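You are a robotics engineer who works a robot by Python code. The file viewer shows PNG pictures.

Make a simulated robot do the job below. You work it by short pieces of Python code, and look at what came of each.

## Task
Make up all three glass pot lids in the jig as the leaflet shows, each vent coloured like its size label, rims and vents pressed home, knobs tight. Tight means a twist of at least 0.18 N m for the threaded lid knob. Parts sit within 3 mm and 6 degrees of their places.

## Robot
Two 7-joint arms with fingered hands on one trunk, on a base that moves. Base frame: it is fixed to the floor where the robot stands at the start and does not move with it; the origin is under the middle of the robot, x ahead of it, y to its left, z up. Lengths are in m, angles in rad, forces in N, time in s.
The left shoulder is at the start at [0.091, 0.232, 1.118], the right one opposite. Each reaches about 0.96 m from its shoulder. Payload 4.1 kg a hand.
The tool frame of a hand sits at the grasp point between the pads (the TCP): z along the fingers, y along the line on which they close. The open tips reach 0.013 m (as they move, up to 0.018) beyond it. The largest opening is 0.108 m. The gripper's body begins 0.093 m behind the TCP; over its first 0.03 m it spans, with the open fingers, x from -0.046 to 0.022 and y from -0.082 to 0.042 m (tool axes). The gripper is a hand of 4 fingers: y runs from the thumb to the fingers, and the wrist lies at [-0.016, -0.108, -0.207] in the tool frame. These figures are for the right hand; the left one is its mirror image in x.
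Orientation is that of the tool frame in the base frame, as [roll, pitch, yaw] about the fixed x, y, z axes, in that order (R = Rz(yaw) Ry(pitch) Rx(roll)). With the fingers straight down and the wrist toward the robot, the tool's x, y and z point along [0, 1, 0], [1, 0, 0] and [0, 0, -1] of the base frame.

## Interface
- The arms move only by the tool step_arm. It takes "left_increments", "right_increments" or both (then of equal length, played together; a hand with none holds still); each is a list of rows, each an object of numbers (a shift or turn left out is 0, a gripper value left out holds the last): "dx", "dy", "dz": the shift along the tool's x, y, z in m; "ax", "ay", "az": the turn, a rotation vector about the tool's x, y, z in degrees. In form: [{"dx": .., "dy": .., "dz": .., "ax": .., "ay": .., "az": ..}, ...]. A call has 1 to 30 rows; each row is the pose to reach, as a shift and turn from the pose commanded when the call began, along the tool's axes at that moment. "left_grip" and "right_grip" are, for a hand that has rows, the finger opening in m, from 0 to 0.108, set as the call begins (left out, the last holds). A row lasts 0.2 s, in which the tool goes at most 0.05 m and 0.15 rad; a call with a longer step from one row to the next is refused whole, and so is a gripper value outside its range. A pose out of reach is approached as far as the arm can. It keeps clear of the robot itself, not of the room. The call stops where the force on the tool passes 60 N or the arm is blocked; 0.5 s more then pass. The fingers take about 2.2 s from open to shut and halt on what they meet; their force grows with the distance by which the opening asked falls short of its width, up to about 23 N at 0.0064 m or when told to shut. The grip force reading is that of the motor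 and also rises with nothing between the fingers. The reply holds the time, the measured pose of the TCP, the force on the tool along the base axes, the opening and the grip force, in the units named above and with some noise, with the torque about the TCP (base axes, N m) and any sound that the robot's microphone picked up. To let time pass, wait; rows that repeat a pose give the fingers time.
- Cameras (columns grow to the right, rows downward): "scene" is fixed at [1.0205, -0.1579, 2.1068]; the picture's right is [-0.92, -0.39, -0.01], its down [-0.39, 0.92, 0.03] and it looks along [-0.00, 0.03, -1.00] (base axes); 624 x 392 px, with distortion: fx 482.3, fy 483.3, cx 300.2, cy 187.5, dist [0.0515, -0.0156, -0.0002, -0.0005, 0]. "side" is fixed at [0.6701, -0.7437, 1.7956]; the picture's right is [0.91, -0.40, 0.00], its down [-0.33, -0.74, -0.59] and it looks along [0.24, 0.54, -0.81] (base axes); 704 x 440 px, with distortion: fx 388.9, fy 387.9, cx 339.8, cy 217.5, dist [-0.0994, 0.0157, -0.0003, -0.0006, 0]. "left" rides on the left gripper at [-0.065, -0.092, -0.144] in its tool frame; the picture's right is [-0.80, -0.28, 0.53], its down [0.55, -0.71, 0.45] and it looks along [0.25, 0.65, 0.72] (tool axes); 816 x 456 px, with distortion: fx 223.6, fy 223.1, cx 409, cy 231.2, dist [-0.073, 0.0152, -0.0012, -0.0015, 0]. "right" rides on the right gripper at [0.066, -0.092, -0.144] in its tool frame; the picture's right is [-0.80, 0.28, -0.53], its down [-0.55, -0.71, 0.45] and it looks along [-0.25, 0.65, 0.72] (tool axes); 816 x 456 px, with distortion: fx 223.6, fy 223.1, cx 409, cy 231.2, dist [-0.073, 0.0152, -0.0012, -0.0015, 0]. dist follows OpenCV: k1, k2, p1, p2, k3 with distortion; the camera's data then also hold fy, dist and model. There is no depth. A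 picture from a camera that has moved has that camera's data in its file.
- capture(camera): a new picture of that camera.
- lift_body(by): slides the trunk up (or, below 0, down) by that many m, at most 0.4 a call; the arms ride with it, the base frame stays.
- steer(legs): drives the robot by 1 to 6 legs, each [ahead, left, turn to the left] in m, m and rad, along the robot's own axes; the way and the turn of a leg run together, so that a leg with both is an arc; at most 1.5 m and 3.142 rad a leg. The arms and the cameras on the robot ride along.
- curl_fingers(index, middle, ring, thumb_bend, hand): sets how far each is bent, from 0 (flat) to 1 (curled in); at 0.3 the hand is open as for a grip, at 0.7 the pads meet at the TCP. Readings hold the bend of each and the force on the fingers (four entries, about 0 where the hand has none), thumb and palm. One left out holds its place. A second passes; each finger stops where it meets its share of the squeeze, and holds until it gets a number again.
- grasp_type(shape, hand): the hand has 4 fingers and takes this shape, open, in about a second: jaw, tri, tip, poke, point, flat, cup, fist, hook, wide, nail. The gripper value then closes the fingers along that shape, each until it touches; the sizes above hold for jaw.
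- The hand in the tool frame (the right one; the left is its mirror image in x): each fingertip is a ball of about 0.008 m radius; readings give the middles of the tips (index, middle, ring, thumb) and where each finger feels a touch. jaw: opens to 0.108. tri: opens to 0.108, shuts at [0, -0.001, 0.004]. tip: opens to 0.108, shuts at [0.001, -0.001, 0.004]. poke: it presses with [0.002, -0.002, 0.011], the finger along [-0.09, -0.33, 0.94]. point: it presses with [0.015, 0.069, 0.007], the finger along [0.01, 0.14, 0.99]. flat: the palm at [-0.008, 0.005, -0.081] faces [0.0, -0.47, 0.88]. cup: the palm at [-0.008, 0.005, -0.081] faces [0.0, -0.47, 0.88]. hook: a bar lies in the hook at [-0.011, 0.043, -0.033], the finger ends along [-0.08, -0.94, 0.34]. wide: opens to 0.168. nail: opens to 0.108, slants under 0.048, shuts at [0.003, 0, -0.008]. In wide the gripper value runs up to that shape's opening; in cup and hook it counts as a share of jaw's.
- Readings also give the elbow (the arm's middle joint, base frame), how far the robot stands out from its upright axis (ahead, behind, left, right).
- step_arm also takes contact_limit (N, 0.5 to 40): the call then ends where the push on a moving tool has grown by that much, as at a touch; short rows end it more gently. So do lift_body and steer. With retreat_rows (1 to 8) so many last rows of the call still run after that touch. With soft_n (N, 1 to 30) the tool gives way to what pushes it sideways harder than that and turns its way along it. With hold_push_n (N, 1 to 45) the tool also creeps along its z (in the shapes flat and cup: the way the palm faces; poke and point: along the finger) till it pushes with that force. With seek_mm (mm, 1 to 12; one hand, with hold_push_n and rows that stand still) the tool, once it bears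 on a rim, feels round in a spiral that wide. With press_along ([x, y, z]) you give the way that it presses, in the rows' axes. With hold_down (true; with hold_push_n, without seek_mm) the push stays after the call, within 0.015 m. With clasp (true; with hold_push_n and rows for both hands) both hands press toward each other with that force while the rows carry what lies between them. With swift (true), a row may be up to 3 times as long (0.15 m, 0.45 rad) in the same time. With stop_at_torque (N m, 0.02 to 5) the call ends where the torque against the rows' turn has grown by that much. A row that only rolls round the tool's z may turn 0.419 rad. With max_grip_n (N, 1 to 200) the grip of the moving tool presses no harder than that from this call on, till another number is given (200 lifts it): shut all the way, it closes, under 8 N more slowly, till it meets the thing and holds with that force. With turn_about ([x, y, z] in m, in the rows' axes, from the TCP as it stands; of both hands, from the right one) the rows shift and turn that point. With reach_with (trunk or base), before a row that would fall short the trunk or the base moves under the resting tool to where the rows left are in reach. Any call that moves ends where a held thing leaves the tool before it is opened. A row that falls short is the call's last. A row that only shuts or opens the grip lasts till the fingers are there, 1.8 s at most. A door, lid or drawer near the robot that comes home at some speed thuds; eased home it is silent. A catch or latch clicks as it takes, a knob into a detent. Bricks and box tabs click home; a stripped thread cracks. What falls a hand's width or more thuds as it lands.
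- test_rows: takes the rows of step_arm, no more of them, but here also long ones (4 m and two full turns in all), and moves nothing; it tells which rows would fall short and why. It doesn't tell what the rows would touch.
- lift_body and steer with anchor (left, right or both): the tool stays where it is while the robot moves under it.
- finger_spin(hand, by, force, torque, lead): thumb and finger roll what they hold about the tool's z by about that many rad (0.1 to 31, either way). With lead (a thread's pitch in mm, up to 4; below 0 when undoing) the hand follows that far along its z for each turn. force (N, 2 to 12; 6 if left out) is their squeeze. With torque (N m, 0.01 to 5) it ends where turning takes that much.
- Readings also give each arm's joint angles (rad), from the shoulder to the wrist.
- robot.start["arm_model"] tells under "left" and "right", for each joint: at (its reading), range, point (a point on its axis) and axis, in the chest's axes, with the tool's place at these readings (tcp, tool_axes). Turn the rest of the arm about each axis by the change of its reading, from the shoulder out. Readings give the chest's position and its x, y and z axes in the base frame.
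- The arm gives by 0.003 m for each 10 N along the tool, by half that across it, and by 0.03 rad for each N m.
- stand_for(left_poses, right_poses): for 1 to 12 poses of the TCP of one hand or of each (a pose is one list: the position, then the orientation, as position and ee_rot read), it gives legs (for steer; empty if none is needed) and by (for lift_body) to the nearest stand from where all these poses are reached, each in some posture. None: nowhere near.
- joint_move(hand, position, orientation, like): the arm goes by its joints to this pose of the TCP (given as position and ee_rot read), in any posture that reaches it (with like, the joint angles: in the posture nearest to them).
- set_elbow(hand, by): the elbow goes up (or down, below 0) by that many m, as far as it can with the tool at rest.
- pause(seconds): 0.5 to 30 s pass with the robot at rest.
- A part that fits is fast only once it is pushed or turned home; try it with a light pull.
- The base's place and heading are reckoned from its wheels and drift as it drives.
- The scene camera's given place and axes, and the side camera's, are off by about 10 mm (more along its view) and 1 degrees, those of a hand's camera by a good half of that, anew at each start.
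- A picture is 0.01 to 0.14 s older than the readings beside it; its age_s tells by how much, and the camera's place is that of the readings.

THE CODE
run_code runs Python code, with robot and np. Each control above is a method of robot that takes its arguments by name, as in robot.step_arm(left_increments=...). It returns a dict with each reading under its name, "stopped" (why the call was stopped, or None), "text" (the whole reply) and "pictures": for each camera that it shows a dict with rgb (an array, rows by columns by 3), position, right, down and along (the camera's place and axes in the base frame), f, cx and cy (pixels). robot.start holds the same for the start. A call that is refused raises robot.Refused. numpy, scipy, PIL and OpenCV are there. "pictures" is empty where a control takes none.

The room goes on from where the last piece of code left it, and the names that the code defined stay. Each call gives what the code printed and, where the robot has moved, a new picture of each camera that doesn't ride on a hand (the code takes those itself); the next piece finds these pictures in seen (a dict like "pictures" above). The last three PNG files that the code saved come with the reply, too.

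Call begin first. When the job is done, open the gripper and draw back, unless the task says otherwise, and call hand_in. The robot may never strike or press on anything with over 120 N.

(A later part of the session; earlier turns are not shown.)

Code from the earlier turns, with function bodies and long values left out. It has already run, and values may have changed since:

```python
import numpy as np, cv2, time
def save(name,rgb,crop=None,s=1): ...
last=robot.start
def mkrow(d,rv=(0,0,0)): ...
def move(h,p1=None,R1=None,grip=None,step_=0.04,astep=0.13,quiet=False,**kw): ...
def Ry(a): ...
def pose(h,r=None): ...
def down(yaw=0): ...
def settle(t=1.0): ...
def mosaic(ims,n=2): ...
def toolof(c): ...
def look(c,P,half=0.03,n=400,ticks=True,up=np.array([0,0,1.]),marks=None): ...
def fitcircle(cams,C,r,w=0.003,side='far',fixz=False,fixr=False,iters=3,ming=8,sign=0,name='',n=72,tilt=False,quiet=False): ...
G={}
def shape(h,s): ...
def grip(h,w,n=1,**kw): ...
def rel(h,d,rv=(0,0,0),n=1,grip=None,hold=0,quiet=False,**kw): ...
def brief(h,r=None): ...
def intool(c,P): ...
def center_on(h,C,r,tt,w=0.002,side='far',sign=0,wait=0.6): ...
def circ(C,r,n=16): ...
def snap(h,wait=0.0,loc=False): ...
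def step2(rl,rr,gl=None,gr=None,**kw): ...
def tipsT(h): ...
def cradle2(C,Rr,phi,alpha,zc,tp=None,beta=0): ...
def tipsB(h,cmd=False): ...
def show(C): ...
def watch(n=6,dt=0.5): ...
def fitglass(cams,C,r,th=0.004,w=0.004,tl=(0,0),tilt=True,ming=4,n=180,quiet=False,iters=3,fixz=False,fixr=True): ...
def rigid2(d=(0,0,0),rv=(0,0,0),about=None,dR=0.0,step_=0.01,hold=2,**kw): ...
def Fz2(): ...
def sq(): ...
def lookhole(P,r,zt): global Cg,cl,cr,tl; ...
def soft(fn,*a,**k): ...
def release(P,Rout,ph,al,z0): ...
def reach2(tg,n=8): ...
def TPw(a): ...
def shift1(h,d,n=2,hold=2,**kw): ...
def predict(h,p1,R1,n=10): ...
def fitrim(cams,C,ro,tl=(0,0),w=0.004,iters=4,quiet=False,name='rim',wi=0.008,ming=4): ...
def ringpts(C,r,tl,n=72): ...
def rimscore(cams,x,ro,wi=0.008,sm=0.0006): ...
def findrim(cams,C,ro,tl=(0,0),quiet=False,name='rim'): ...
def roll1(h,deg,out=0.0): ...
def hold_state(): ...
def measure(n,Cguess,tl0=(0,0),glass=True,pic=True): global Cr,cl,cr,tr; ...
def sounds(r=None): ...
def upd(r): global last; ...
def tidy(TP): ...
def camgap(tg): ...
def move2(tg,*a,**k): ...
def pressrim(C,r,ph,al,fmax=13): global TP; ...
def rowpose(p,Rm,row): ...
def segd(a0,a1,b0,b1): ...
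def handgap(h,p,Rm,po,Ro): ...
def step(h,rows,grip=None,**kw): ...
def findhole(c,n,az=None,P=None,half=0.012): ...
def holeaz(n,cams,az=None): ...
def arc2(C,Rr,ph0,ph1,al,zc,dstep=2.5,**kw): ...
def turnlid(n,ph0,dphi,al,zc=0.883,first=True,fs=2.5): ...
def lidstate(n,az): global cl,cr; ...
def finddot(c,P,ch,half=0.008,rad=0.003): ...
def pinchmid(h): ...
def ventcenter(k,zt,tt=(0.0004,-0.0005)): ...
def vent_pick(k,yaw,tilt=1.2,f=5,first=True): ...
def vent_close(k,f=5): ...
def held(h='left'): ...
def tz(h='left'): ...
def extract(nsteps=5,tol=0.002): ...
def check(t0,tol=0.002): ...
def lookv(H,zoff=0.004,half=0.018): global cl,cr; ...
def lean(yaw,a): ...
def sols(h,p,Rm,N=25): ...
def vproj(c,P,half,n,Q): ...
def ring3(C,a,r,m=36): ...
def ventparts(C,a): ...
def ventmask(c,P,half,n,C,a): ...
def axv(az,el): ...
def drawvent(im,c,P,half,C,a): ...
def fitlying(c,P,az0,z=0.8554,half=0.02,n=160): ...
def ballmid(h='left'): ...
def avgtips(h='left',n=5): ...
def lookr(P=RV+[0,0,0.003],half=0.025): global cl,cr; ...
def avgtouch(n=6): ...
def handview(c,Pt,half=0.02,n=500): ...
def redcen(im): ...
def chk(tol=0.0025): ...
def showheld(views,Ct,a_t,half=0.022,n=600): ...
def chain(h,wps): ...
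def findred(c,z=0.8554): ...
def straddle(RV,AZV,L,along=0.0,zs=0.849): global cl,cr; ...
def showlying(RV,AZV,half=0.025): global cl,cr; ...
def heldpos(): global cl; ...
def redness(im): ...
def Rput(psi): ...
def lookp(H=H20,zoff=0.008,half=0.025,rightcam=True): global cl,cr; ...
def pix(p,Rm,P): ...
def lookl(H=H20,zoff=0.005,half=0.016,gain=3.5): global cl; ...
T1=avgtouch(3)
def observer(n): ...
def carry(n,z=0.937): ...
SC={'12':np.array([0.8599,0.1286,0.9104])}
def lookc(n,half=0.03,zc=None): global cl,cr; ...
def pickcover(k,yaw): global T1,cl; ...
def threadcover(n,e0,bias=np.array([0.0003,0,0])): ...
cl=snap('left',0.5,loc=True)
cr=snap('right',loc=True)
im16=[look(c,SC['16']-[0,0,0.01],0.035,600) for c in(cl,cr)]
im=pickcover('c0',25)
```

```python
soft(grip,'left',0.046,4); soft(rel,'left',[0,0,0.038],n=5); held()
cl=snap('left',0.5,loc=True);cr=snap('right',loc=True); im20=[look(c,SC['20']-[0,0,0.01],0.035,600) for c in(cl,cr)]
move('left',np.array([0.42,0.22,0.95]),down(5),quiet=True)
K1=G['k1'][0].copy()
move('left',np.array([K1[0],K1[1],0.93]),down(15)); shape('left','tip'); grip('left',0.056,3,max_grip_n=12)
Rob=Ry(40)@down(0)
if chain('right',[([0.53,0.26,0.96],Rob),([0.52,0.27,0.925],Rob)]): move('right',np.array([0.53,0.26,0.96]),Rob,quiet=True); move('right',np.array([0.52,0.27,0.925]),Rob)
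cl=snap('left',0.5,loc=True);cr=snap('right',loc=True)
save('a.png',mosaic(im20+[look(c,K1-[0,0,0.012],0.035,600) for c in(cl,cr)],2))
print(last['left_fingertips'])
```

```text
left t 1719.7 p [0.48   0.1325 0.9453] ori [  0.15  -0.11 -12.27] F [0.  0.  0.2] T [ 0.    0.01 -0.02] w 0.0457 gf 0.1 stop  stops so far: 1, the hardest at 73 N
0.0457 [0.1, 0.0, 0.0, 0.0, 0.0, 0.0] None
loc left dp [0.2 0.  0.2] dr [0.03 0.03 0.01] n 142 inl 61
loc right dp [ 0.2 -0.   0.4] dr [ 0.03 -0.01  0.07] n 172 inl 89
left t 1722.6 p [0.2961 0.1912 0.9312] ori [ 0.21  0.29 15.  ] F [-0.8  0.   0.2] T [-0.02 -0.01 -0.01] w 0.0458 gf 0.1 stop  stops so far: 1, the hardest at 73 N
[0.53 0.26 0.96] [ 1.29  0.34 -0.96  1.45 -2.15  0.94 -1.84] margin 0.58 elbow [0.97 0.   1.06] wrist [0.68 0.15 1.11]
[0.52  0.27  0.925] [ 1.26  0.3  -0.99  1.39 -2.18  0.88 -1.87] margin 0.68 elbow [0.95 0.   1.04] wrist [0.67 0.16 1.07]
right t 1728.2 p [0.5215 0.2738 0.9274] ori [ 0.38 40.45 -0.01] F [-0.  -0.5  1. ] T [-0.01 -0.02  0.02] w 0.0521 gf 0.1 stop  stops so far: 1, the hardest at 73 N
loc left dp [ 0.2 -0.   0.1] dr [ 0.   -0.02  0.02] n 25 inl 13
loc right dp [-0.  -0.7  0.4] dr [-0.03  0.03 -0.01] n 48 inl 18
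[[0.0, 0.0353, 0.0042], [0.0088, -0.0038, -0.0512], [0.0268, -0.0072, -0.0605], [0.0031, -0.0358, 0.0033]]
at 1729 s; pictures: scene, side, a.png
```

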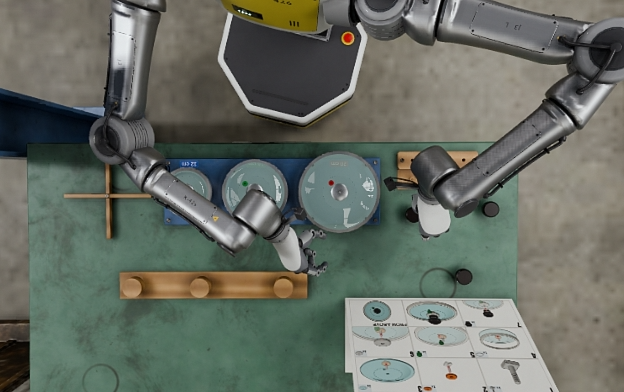

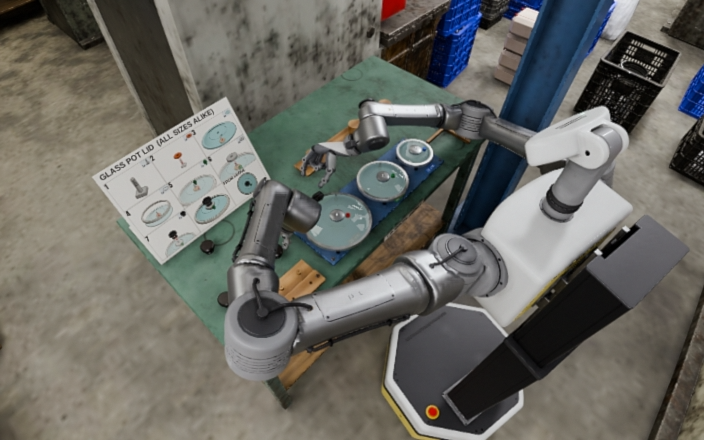

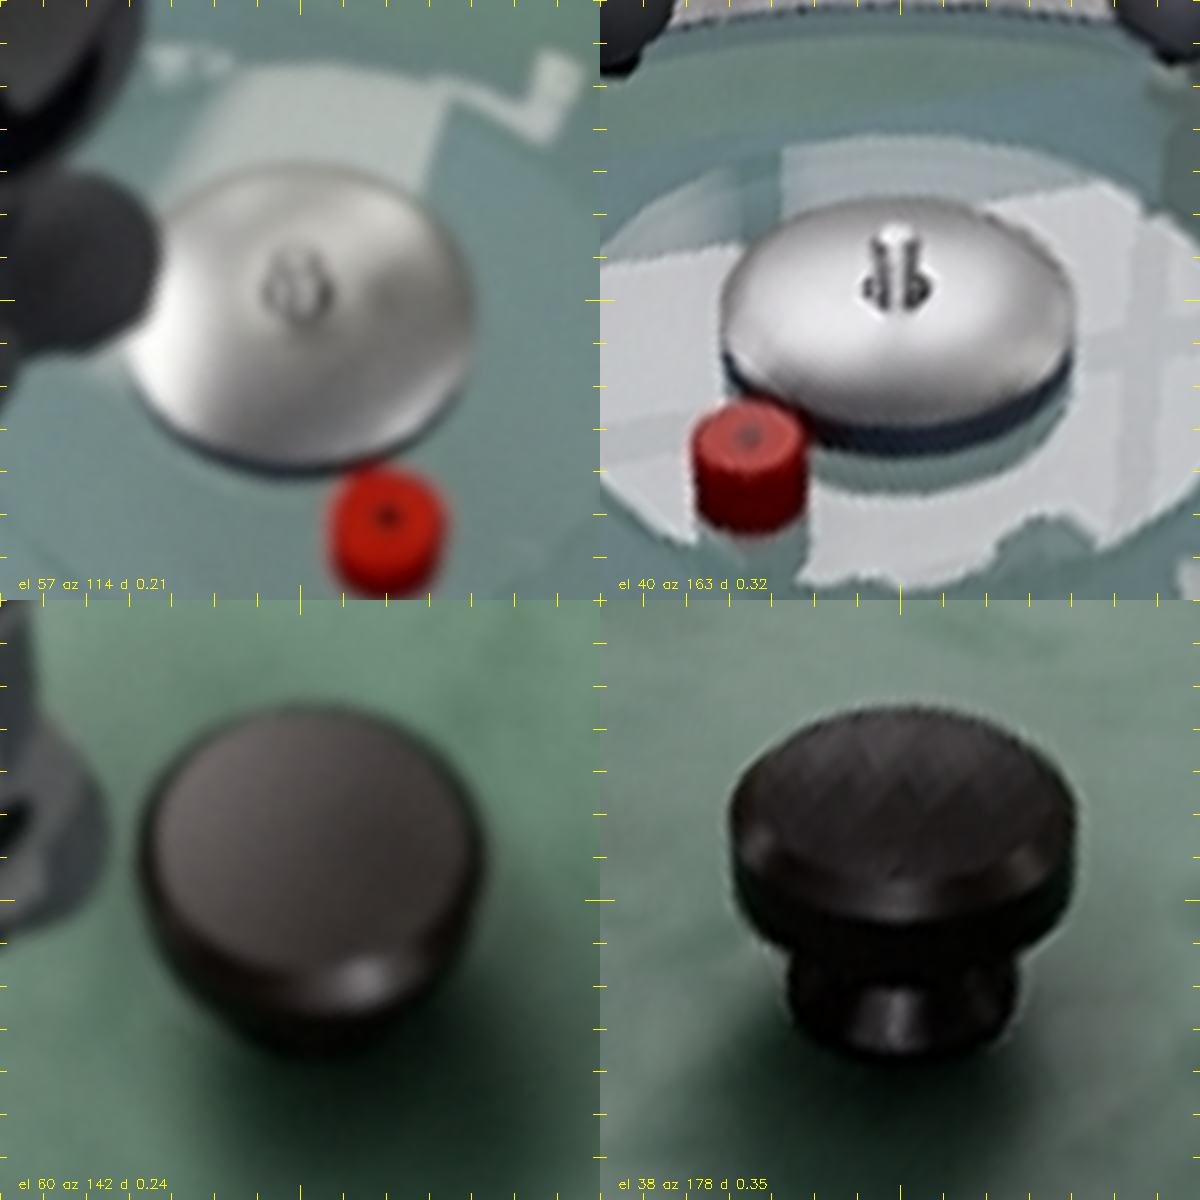

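```python
def pickknob(k,yaw,f=12):
    global T1,KT,cl
    C=G[k][0].copy(); C[2]=0.8755; tt=np.array([0.0003,-0.0005,0.004-0.005])   # top edge of the head lies 5 mm above the pad centres
    move('left',np.array([C[0],C[1],0.915]),down(yaw),grip=0.056,quiet=True)
    d,c=center_on('left',C,0.020,tt,0.004,sign=1)
    rel('left',d+[0,0,0.020],n=3,contact_limit=3,quiet=True)
    d,c=center_on('left',C,0.020,tt,0.003,sign=1)
    rel('left',d,n=5,contact_limit=2,quiet=True)
    for i in range(4):
        d,c=center_on('left',C,0.020,tt,0.003,sign=1)
        if np.linalg.norm(d[:2])<0.0009 and abs(d[2])<0.0015: break
        rel('left',d*0.7,hold=1,quiet=True)
    grip('left',0.0,10,max_grip_n=f); brief('left'); held(); print(last['left_fingertips'])
    cl=snap('left',0.5); q=fitcircle([cl],C,0.020,0.003,fixz=True,fixr=True,sign=1,quiet=True); KT=intool(cl,q[0]); print('knob in tool',KT)
    rel('left',[0,0,0.006],n=3); settle(1.5); held(); T1=avgtouch(3)
pickknob('k1',15)
cl=snap('left',0.5);cr=snap('right',loc=True); p,Rm=toolof(cl); H=p+Rm@KT
save('a.png',mosaic([look(c,H-[0,0,0.01],0.04,700,marks=np.r_[circ(H,0.02),circ(H-[0,0,0.0265],0.0135)]) for c in(cl,cr)]))
```

```text
centre [0.2942 0.1931 0.8755] offset [  1.4575   1.7135 -40.1946]
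centre [0.2934 0.1927 0.8755] offset [  1.6136  -0.0995 -18.8542]
centre [0.2942 0.1925 0.8755] offset [ 1.5436 -0.3637  0.3479]
centre [0.2936 0.1923 0.8755] offset [-0.9902 -0.2908 -1.1637]
centre [0.2948 0.192  0.8755] offset [-0.0384 -0.622   0.0913]
left t 1739.2 p [0.2946 0.1928 0.8746] ori [-0.21 -0.11 15.  ] F [ 1.1 -0.4 -0.4] T [-0.03 -0.03  0.04] w 0.0338 gf 12.0 stop  stops so far: 1, the hardest at 73 N
0.0338 [10.8, 0.1, 0.0, 0.1, 10.7, 0.0] [[-0.0005, 0.0194, 0.0042], None, None, [0.0031, -0.0205, 0.0035]]
[[-0.0001, 0.0228, 0.0043], [0.0093, -0.0031, -0.063], [0.0268, -0.0036, -0.0712], [0.0023, -0.0272, 0.0026]]
knob in tool [ 0.0009 -0.0016 -0.0011]
left t 1740.8 p [0.294  0.1929 0.8804] ori [-0.15 -0.06 15.  ] F [-0.1 -0.3 -1.3] T [-0.02 -0.    0.01] w 0.0338 gf 12.1 stop  stops so far: 1, the hardest at 73 N
0.0351 [11.5, 0.0, 0.0, 0.1, 11.3, 0.1] [[-0.0023, 0.0185, 0.004], None, None, [0.0033, -0.0219, 0.0031]]
loc right dp [-0.  -0.3  0.1] dr [-0.01  0.01 -0.  ] n 42 inl 26
at 1744 s; pictures: scene, side, a.png
```

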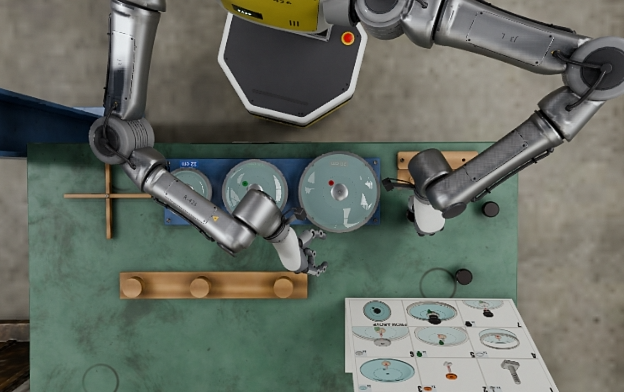

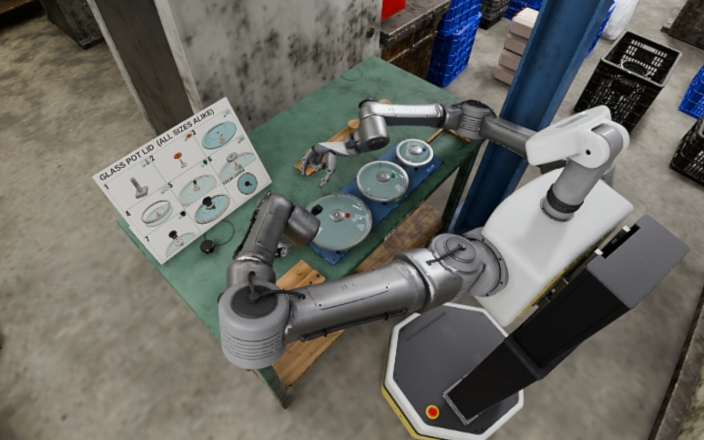

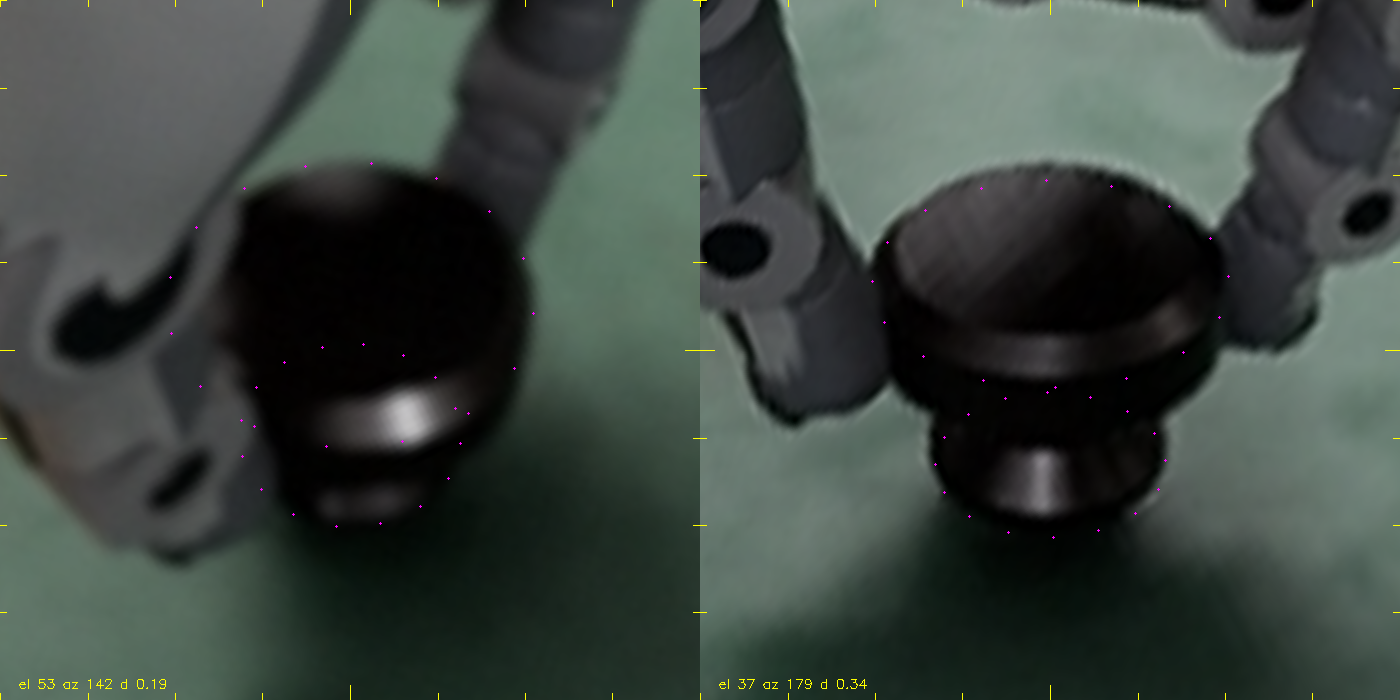

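```python
for n in ('20','16','12'):
    print(n); P=[SC[n][0],SC[n][1],SC[n][2]+0.02]
    chain('left',[([P[0],P[1]+0.05,0.96],down(10)),(P,down(40)),(P,down(70)),(P,down(10)),(P,down(-25)),(P,down(-50))])
move('right',np.array([0.56,0.27,0.97]),None,quiet=True)
observer('20')
rel('left',[0,0,0.075],n=5,quiet=True); chk(0.004)
move('left',np.array([SC['20'][0],SC['20'][1],0.958]),down(20),step_=0.025); chk(0.004); print(last['left_joint angles'])
def lookk(n,half=0.035,zoff=0.008):
    global cl,cr
    cl=snap('left',0.5,loc=True);cr=snap('right',loc=True); p,Rm=toolof(cl); H=p+Rm@KT; Ft=p+Rm@np.array([KT[0],KT[1],0.0256]); P=SC[n]+[0,0,zoff]
    print('tool',p,'foot off',((Ft-SC[n])*1e3).round(1)); held()
    save('a.png',mosaic([look(c,P,half,700,marks=np.r_[circ(H,0.02),circ(Ft,0.0135),[SC[n]]]) for c in(cl,cr)]))
    return SC[n]-Ft
e=lookk('20',zoff=0.015)
```

```text
20
[0.48  0.183 0.96 ] [ 1.74  1.36 -1.61  2.23 -1.98  1.39 -1.41] margin 0.26 elbow [0.17 0.04 1.28] wrist [0.48 0.07 1.17]
[0.48  0.133 0.939] [ 1.72  1.16 -1.62  2.26 -1.85  1.73 -0.77] margin 0.25 elbow [0.23 0.09 1.27] wrist [0.54 0.04 1.15]
[0.48  0.133 0.939] [ 1.69  1.06 -1.62  2.08 -1.63  1.88 -0.37] margin 0.13 elbow [0.26 0.11 1.25] wrist [0.58 0.08 1.15]
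[0.48  0.133 0.939] [ 1.72  1.34 -1.62  2.38 -2.03  1.46 -1.24] margin 0.13 elbow [0.18 0.05 1.27] wrist [0.48 0.02 1.15]
[0.48  0.133 0.939] [ 1.69  1.56 -1.67  2.36 -2.01  0.95 -1.97] margin 0.11 elbow [ 0.11 -0.01  1.27] wrist [0.42 0.04 1.15]
[0.48  0.133 0.939] [ 1.65  1.64 -1.75  2.24 -1.67  0.64 -2.75] margin 0.16 elbow [ 0.09 -0.03  1.26] wrist [0.39 0.08 1.15]
16
[0.69 0.18 0.96] [ 1.79  0.76 -1.53  1.88 -1.92  1.56 -1.21] margin 0.27 elbow [0.38 0.13 1.27] wrist [0.69 0.07 1.17]
[0.69  0.13  0.935] [ 1.76  0.58 -1.54  1.81 -1.75  1.83 -0.65] margin 0.17 elbow [0.45 0.13 1.24] wrist [0.75 0.04 1.14]
[0.69  0.13  0.935] [ 1.72  0.51 -1.53  1.6  -1.54  1.97 -0.29] margin 0.04 elbow [0.47 0.14 1.22] wrist [0.79 0.08 1.14]
[0.69  0.13  0.935] [ 1.77  0.7  -1.54  2.   -1.93  1.62 -1.04] margin 0.06 elbow [0.4  0.13 1.26] wrist [0.69 0.02 1.14]
[0.69  0.13  0.935] [ 1.74  0.89 -1.54  2.11 -2.05  1.23 -1.58] margin 0.40 elbow [0.33 0.13 1.26] wrist [0.63 0.04 1.14]
[0.69  0.13  0.935] [ 1.7   1.   -1.57  2.08 -1.94  0.89 -2.12] margin 0.40 elbow [0.29 0.12 1.25] wrist [0.6  0.07 1.14]
12
[0.86  0.179 0.96 ] [ 1.83  0.34 -1.48  1.38 -1.9   1.59 -1.3 ] margin 0.27 elbow [0.54 0.11 1.24] wrist [0.86 0.07 1.17]
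[0.86  0.129 0.93 ] [ 1.81  0.16 -1.49  1.24 -1.78  1.86 -0.82] margin 0.15 elbow [0.6  0.09 1.21] wrist [0.92 0.04 1.14]
[0.86  0.129 0.93 ] [ 1.81  0.06 -1.55  0.94 -1.55  1.98 -0.51] margin 0.03 elbow [0.63 0.07 1.2 ] wrist [0.96 0.08 1.14]
[0.86  0.129 0.93 ] [ 1.87  0.29 -1.57  1.49 -1.85  1.56 -1.12] margin 0.06 elbow [0.56 0.1  1.25] wrist [0.86 0.02 1.14]
[0.86  0.129 0.93 ] [ 1.83  0.45 -1.55  1.67 -1.97  1.22 -1.59] margin 0.47 elbow [0.5  0.12 1.26] wrist [0.8  0.04 1.14]
[0.86  0.129 0.93 ] [ 1.77  0.55 -1.54  1.69 -1.91  0.94 -2.07] margin 0.81 elbow [0.46 0.13 1.24] wrist [0.77 0.07 1.14]
right t 1748.1 p [0.7117 0.1492 0.9544] ori [-0.21 24.98 -0.01] F [ 0.1 -0.4 -0.2] T [-0.02  0.02 -0.02] w 0.0521 gf 0.0 stop  stops so far: 1, the hardest at 73 N
left t 1751.8 p [0.4822 0.1313 0.9595] ori [ 0.03  0.   19.82] F [-0.1 -0.6 -0.3] T [0.   0.   0.02] w 0.0347 gf 11.7 stop  stops so far: 1, the hardest at 73 N
[1.752, 1.316, -1.573, 2.367, -1.927, 1.585, -1.115]
loc left dp [-0.8  0.3  0.6] dr [ 0.03  0.03 -0.01] n 99 inl 48
loc right dp [ 0.4 -0.2  0.1] dr [ 0.01 -0.03  0.06] n 181 inl 97
tool [0.4815 0.1312 0.9601] foot off [ 0.7 -3.3 15.5]
0.0347 [11.4, 0.0, 0.1, 0.1, 11.5, 0.0] [[-0.001, 0.018, 0.0033], None, None, [0.0034, -0.0212, 0.0029]]
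at 1752 s; pictures: scene, side, a.png
```

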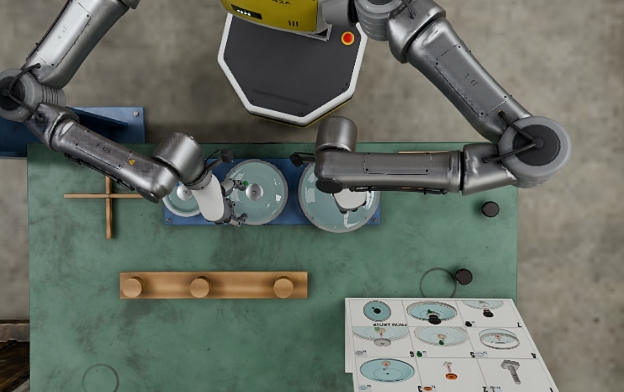

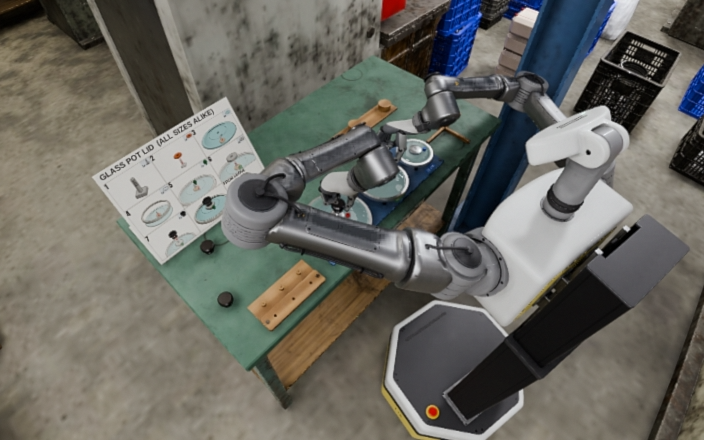

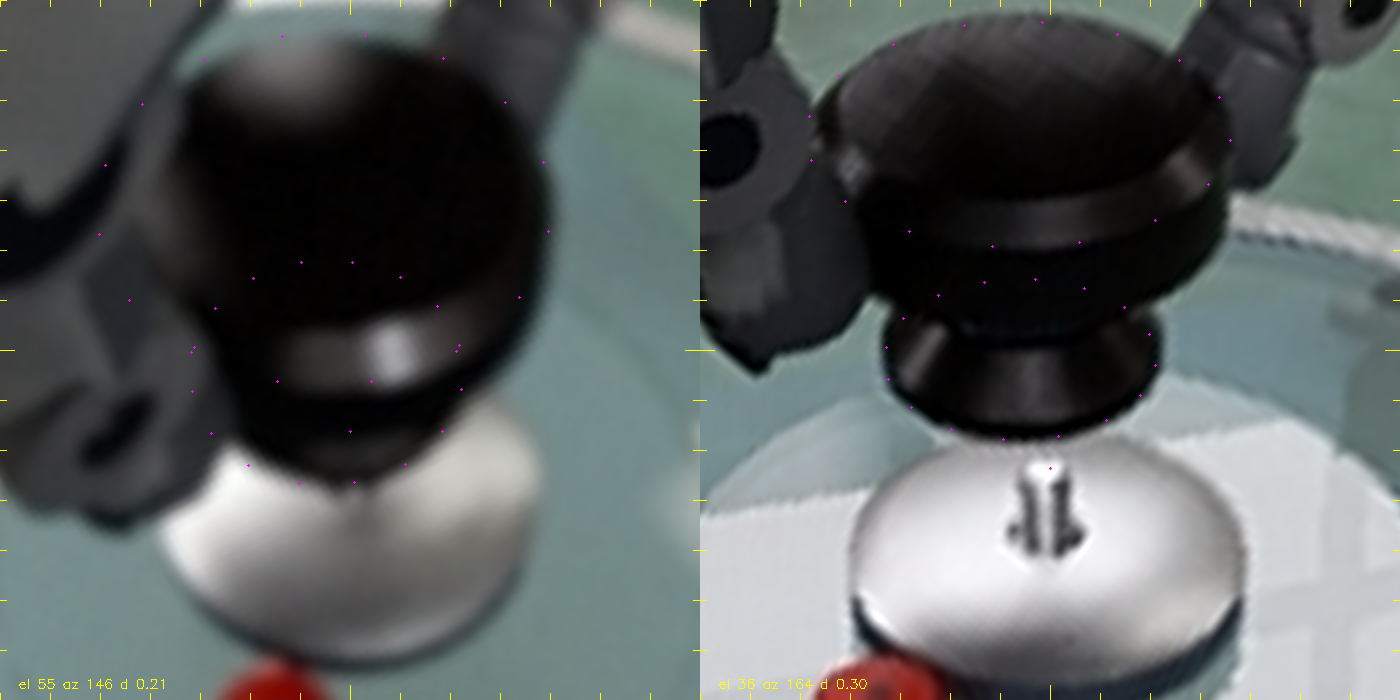

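```python
SC['20']=np.array([0.4803,0.1324,0.919])
def aimknob(n,yaw,gap=0.003):
    Rm=down(yaw); move('left',SC[n]+[0,0,0.012]-Rm@np.array([KT[0],KT[1],0.0256]),Rm,astep=0.1,quiet=True)
    e=lookk(n); rel('left',e+[0,0,gap],n=5,contact_limit=2,quiet=True)
    for it in range(4):
        e=lookk(n)
        if np.linalg.norm(e[:2])<0.0008: break
        rel('left',[e[0]*0.7,e[1]*0.7,0],n=2,hold=1,quiet=True)
    return e
e=aimknob('20',55); print(last['left_joint angles'], handgap('left',*pose('left'),*pose('right')))
```

```text
loc left dp [-0.2  0.5 -0.1] dr [ 0.02 -0.    0.  ] n 71 inl 40
loc right dp [ 0.5  0.  -0.1] dr [ 0.01 -0.04  0.05] n 175 inl 97
tool [0.4777 0.134  0.9554] foot off [-1.9 -0.2 10.8]
0.0347 [11.3, 0.0, 0.1, 0.0, 11.2, 0.1] [[-0.0013, 0.0179, 0.0042], None, None, [0.0015, -0.0202, 0.0026]]
loc left dp [-0.1 -0.1  1. ] dr [-0.02  0.    0.04] n 69 inl 38
loc right dp [ 0.7 -0.1 -0.1] dr [ 0.01 -0.02  0.04] n 176 inl 92
tool [0.4791 0.1336 0.9481] foot off [-0.4 -0.5  3.5]
0.0339 [10.7, 0.1, 0.0, 0.0, 10.7, 0.1] [[0.0, 0.0176, 0.0036], None, None, [0.0027, -0.0215, 0.0034]]
[1.773, 1.127, -1.677, 2.18, -1.714, 1.782, -0.572] 0.08487027762677513
at 1756 s; pictures: scene, side, a.png
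```

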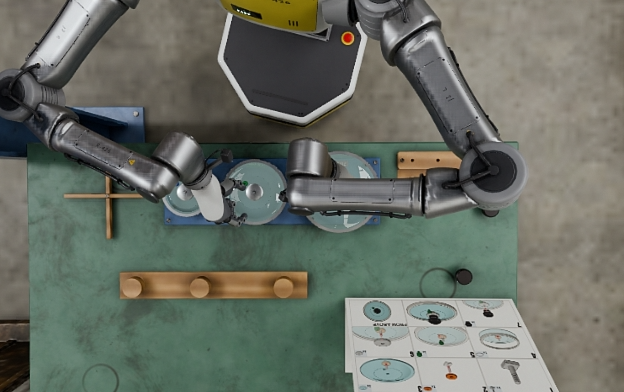

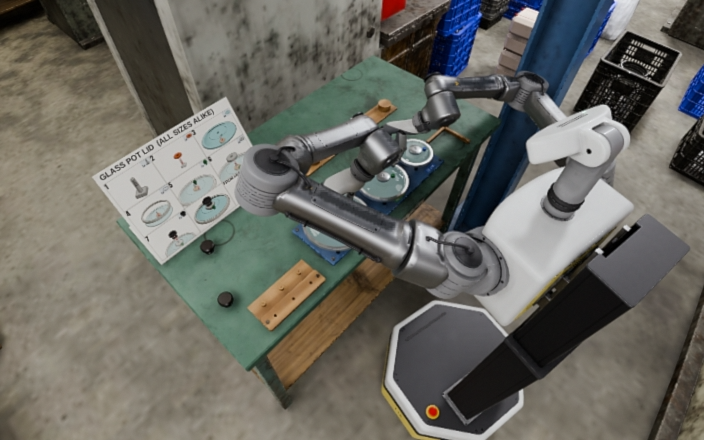

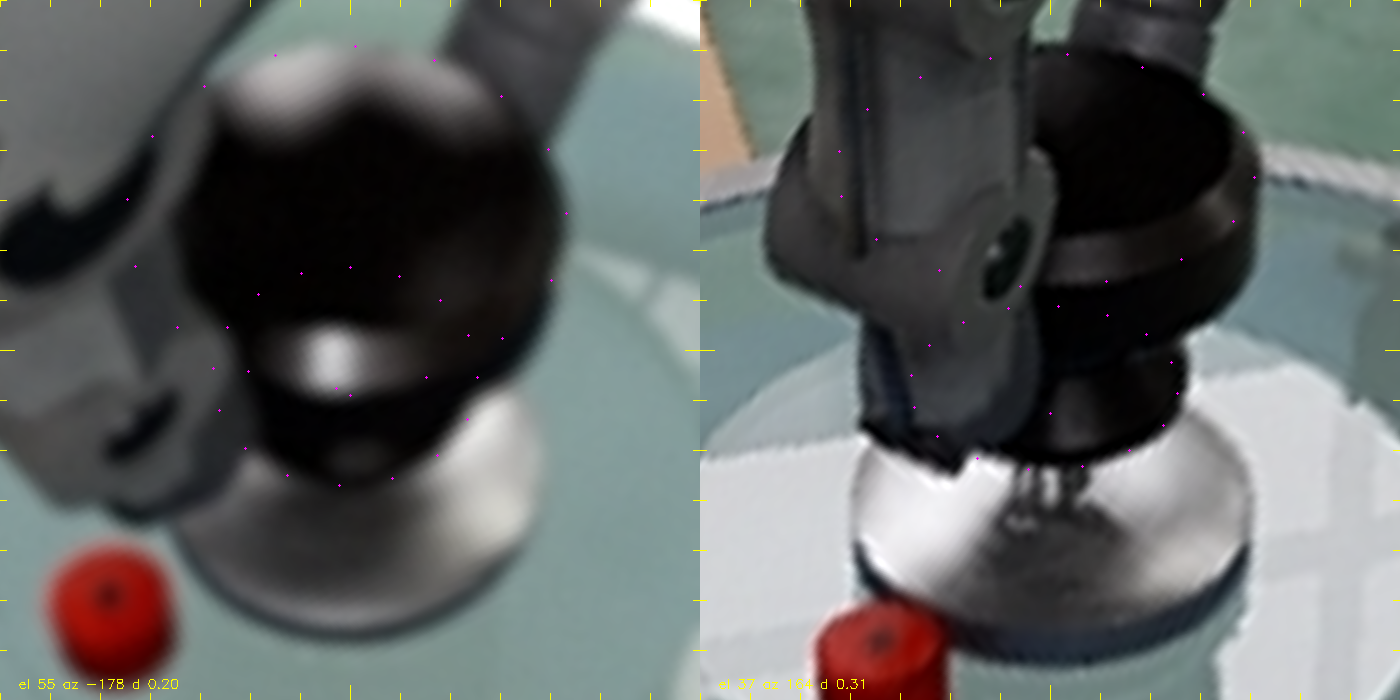

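```python
r=rel('left',[0.0003,0.0001,-0.014],n=16,contact_limit=3)
e=lookk('20'); print(last['left_mean force'],last['left_wrist_torque'])
```

```text
left t 1759.6 p [0.4808 0.1351 0.9396] ori [-0.09  0.29 55.05] F [-1.3 -0.4  0.2] T [-0.01  0.04  0.01] w 0.0333 gf 12.0 stop stopped in row 13 (left hand): the force on the tool changed by as much as was asked; the commanded pose now l stops so far: 1, the hardest at 73 N
loc left dp [-0.4 -0.7 -0.1] dr [-0.03  0.01 -0.02] n 71 inl 46
loc right dp [ 0.5 -0.   0.1] dr [ 0.02 -0.05  0.07] n 168 inl 94
tool [0.4803 0.1345 0.9395] foot off [ 0.7  0.3 -5.1]
0.0333 [11.7, 0.1, 0.0, 0.0, 10.5, 0.0] [[0.0005, 0.0194, 0.0043], None, None, [0.0018, -0.0201, 0.0032]]
[-0.86, -1.04, 0.3] [-0.01, 0.03, -0.01]
at 1760 s; pictures: scene, side, a.png
```

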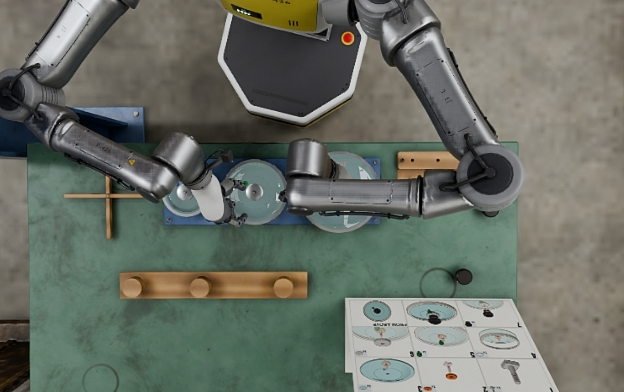

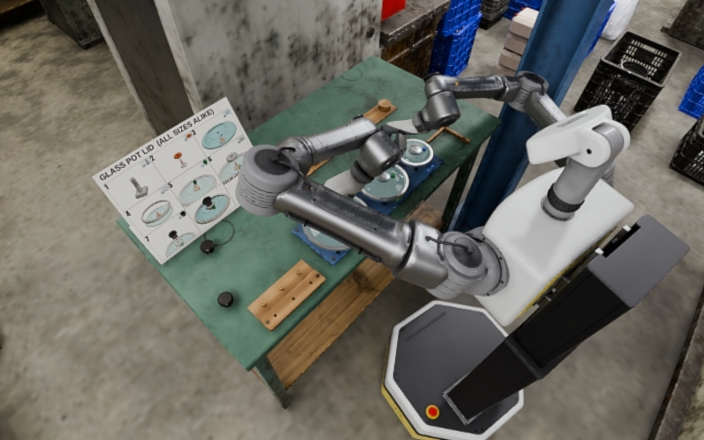

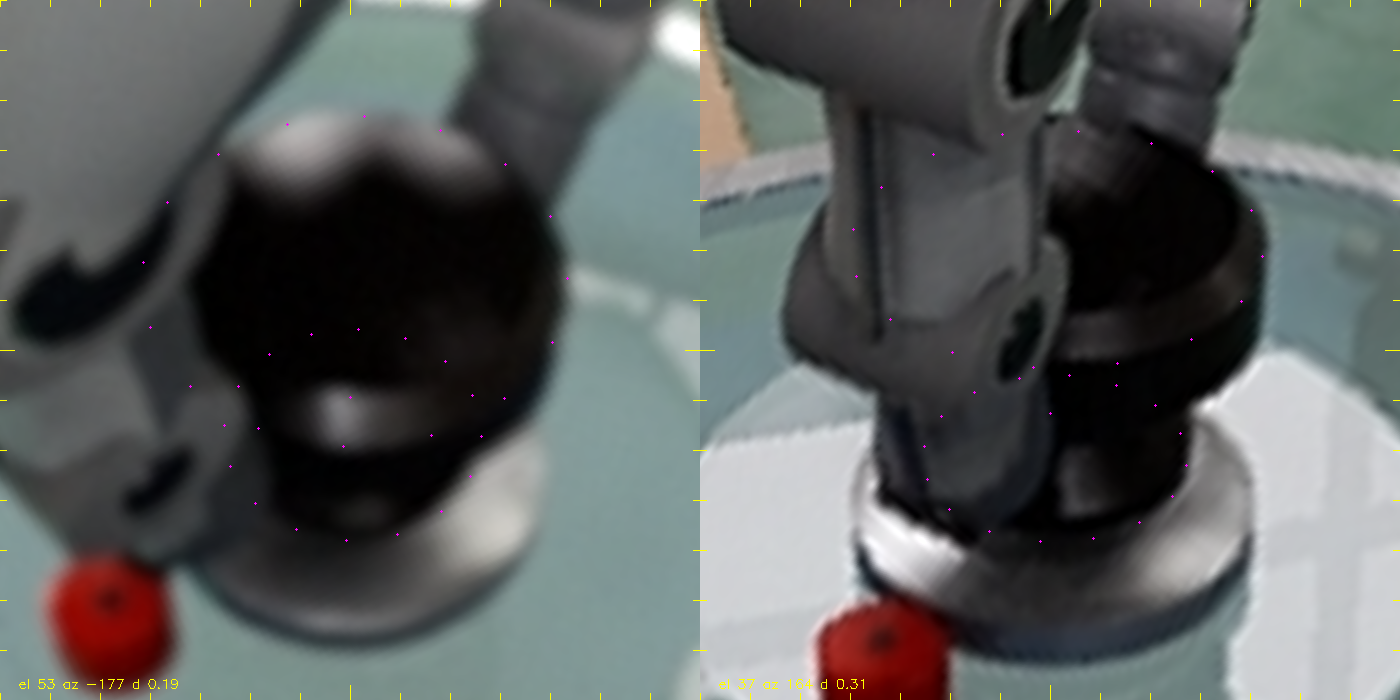

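```python
def twist(deg,push=3,tq=0.15,stepdeg=5,hold=3,**kw):
    n=int(np.ceil(abs(deg)/stepdeg)); rows=[mkrow((0,0,0),(0,0,np.radians(deg)*(i+1)/n)) for i in range(n)]; rows+=[rows[-1]]*hold
    if push: kw['hold_push_n']=push
    if tq: kw['stop_at_torque']=tq
    r=step('left',rows,turn_about=[float(KT[0]),float(KT[1]),0.0],**kw); brief('left'); held(); return r
for i in range(4):
    r=twist(25)
    if r['stopped']: break
print(r['text'][:1500])
e=lookk('20')
```

```text
left t 1762.2 p [0.4814 0.1352 0.9393] ori [-0.26  0.23 30.3 ] F [-1.6 -1.   2. ] T [ 0.   -0.02  0.01] w 0.0333 gf 11.9 stop  stops so far: 1, the hardest at 73 N
0.0333 [11.1, 0.1, 0.1, 0.0, 11.0, 0.0] [[-0.0001, 0.0185, 0.0035], None, None, [0.0015, -0.0214, 0.0028]]
left t 1764.3 p [0.4827 0.1346 0.9382] ori [-0.15  0.06  5.43] F [-1.8 -1.1  3.9] T [0.04 0.01 0.01] w 0.0326 gf 11.8 stop  stops so far: 1, the hardest at 73 N
0.0326 [10.7, 0.0, 0.0, 0.0, 11.7, 0.1] [[0.0009, 0.0174, 0.0041], None, None, [0.0021, -0.0212, 0.0035]]
left t 1766.4 p [0.4831 0.1343 0.938 ] ori [ -0.32   0.   -19.66] F [-1.7 -0.8  4.1] T [-0.04  0.01  0.01] w 0.0331 gf 11.9 stop  stops so far: 1, the hardest at 73 N
0.0331 [10.5, 0.0, 0.1, 0.1, 11.8, 0.1] [[-0.0015, 0.0184, 0.0042], None, None, [0.0014, -0.0209, 0.0028]]
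left t 1768.5 p [0.4833 0.1349 0.9393] ori [ -0.21  -0.17 -44.88] F [-2.6 -1.5  2.8] T [-0.03  0.06  0.02] w 0.0329 gf 11.9 stop  stops so far: 1, the hardest at 73 N
0.0329 [10.2, 0.0, 0.0, 0.0, 12.6, 0.0] [[-0.0019, 0.016, 0.0039], None, None, [0.0026, -0.0222, 0.0032]]
time_s: 1768.5
left_position: [0.9392, -0.1342, 0.9393]
left_ee_rot: [-3.138, 0.003, 2.764]
left_ft_force: [-1.8, -2.4, 2.8]
left_mean force: [-1.3, -2.39, 2.73]
left_wrist_torque: [-0.05, 0.04, 0.02]
left_gripper_width: 0.0329
left_gripper_force: 11.9
left_shape: tip
left_bend: [0.59, 1.0, 1.0, 0.56]
left_finger forces: [10.2, 0.0, 0.0, 0.0, 12.6, 0.0]
left_fingertips: [[-0.0007, 0.0222, 0.0038], [0.0093, -0.0031, -0.063], [0.0268, -0.0036, -0.0712], [0.0017, -0.0269, 0.0033]]
left_touch: [[-0.0019, 0.016, 0.0039], -, -, [0.0026, -0.0222, 0.0032]]
left_joint angles: [1.663, 1.641, -1.735, 2.262, -1.754, 0.679, -2.58]
left_elbow: [0.6538, -0.441, 1.2646]
right_position: [1.1425, -0.03, 0.9537]
right_ee_rot: [-3.138, -0.435, -2.736]
right_ft_force: [0.2, 0.2, -0.3]
right_mean force: [0.19, -0.24, -0.07]
right_wrist_torque: [-0.04, -0.01, 0.02]
right_gripper_width: 0.0521
right_gripper_force: 0.1
right_shape: tip
right_bend: [0.5, 0.93, 0.95, 0.52]
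right_finger forces: [0.0, 0.0, 0.1, 0.0, 0.0, 0.0]
right_fingertips: [[0.0002, 0.0341, 0.0038], [-0.009, -0.0042, -0.0507], [-0.0267, -0.0077, -0.0599], [-0.0035, -0.0342, 0.0025]]
right_joint angles: [1.237, 0.803, -0.969, 1.977, -2.07, 1.161, -1.829]
right_elbow: [1.606, -0.0764, 1.0995]
left joints allow a turn about the tool's z of: [0.175, -5.934]
trunk travel left (down, up): [-0.634, 0.306]
robot x, y, heading: [1.2582, -0.5572, 1.718]
stands out: [0.603, 0.289, 0.664, 0.489]
chest position: [1.257, -0.5572, 1.1265]
chest axe
loc left dp [-0.  -1.1 -0.1] dr [-0.02 -0.05  0.  ] n 201 inl 112
loc right dp [0.1 0.4 0.9] dr [0.04 0.   0.01] n 175 inl 93
tool [0.4827 0.1339 0.9391] foot off [ 0.7  0.9 -5.5]
0.0329 [10.1, 0.0, 0.0, 0.1, 12.6, 0.1] [[-0.0011, 0.0165, 0.0042], None, None, [0.0021, -0.0214, 0.0025]]
at 1769 s; pictures: scene, side, a.png
```

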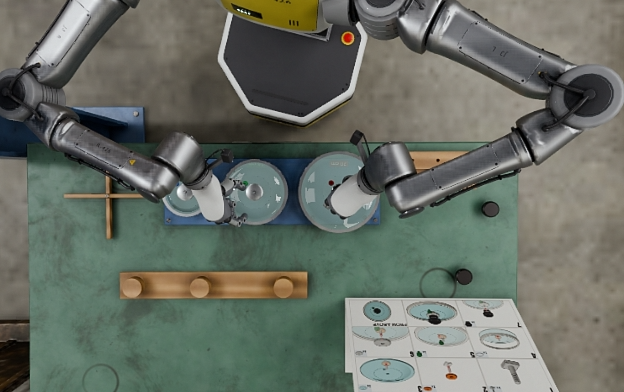

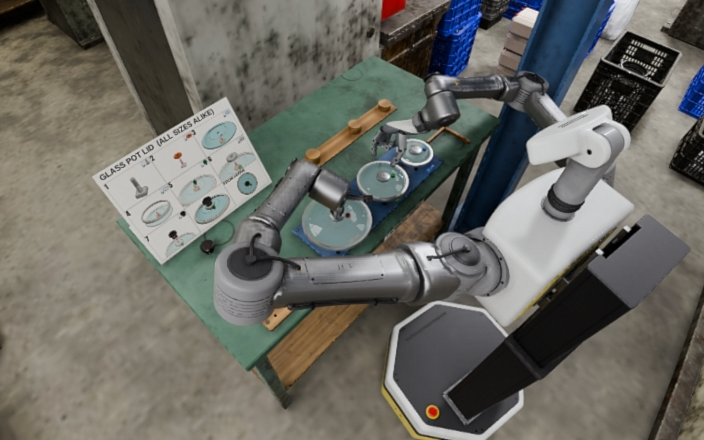

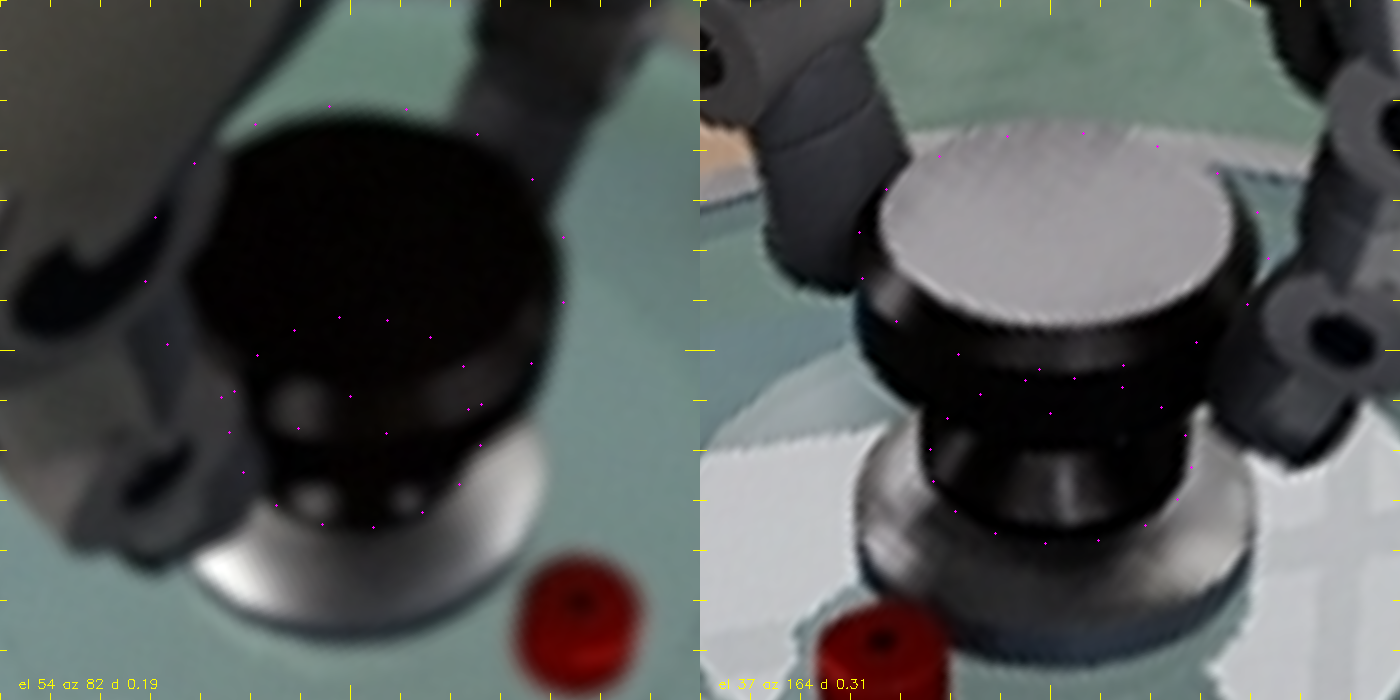

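```python
AX={'20':np.array([0.4802,0.1328])}
def regrip(n,yaw=55,dz=0.0,f=12):
    z=np.mean([pose('left')[0][2],(settle(0.5),pose('left')[0][2])[1]])
    soft(grip,'left',0.052,2)
    Rm=down(yaw); p=np.r_[AX[n],z+0.0006+dz]-Rm@np.array([KT[0],KT[1],0])
    move('left',p,Rm,astep=0.14,quiet=True)
    e=p-pose('left')[0]
    if np.linalg.norm(e)>0.0013: rel('left',e*0.8,quiet=True)
    grip('left',0.0,8,max_grip_n=f); brief('left'); held()
def stroke(n,deg=100,tq=0.12):
    regrip(n); r=twist(deg,tq=tq,stepdeg=4,hold=2); return r
for i in range(3):
    r=stroke('20')
    if r['stopped']: break
e=lookk('20')
```

```text
left t 1777.6 p [0.4791 0.1347 0.9407] ori [ 0.21 -0.23 54.65] F [-0.  -0.8 -1. ] T [ 0.01 -0.   -0.01] w 0.0324 gf 12.3 stop  stops so far: 1, the hardest at 73 N
0.0324 [11.3, 0.0, 0.0, 0.0, 11.2, 0.0] [[0.0004, 0.0171, 0.0042], None, None, [0.0014, -0.0223, 0.0032]]
left t 1783.5 p [0.4804 0.1331 0.9404] ori [  0.32   0.34 -44.82] F [1.8 2.3 3.3] T [ 0.04 -0.05  0.05] w 0.0325 gf 11.5 stop  stops so far: 1, the hardest at 73 N
0.0325 [13.4, 0.0, 0.1, 0.0, 11.0, 0.0] [[0.0011, 0.0169, 0.0038], None, None, [0.0024, -0.021, 0.0026]]
left t 1791.4 p [0.4798 0.1351 0.9399] ori [-0.03  0.29 54.65] F [-0.3 -0.1  0.7] T [ 0.04 -0.03  0.  ] w 0.0351 gf 12.1 stop  stops so far: 1, the hardest at 73 N
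0.0351 [10.6, 0.0, 0.0, 0.0, 10.9, 0.0] [[0.0007, 0.0187, 0.0039], None, None, [0.0015, -0.0212, 0.0032]]
left t 1797.3 p [0.4823 0.1328 0.9396] ori [  0.09   0.06 -45.4 ] F [ 1.2 -1.6  3.2] T [-0.01  0.02  0.05] w 0.0343 gf 12.3 stop  stops so far: 1, the hardest at 73 N
0.0343 [11.3, 0.0, 0.0, 0.0, 11.0, 0.0] [[0.0015, 0.0186, 0.0041], None, None, [0.0003, -0.0211, 0.0027]]
left t 1805.7 p [0.4791 0.1353 0.9401] ori [-0.32  0.   55.22] F [0.2 0.8 0.2] T [0.   0.01 0.  ] w 0.0342 gf 12.1 stop  stops so far: 1, the hardest at 73 N
0.0342 [10.8, 0.0, 0.0, 0.1, 10.9, 0.0] [[-0.0013, 0.018, 0.0036], None, None, [0.0033, -0.0209, 0.0032]]
left t 1811.6 p [0.4814 0.1339 0.9395] ori [  0.15   0.06 -45.11] F [ 1.5 -0.4  3.8] T [ 0.01 -0.04  0.06] w 0.0347 gf 12.0 stop  stops so far: 1, the hardest at 73 N
0.0347 [11.6, 0.1, 0.0, 0.1, 10.9, 0.1] [[-0.0012, 0.0185, 0.0034], None, None, [0.0029, -0.0214, 0.0027]]
loc left dp [ 0.2 -0.3  0. ] dr [0.   0.01 0.03] n 194 inl 118
loc right dp [0.1 0.4 0.7] dr [ 0.04 -0.01  0.02] n 171 inl 95
tool [0.4811 0.1335 0.9395] foot off [-0.9  0.7 -5.1]
0.0347 [11.7, 0.1, 0.1, 0.0, 11.0, 0.0] [[-0.0007, 0.0179, 0.0038], None, None, [0.0027, -0.0215, 0.0031]]
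at 1812 s; pictures: scene, side, a.png
```

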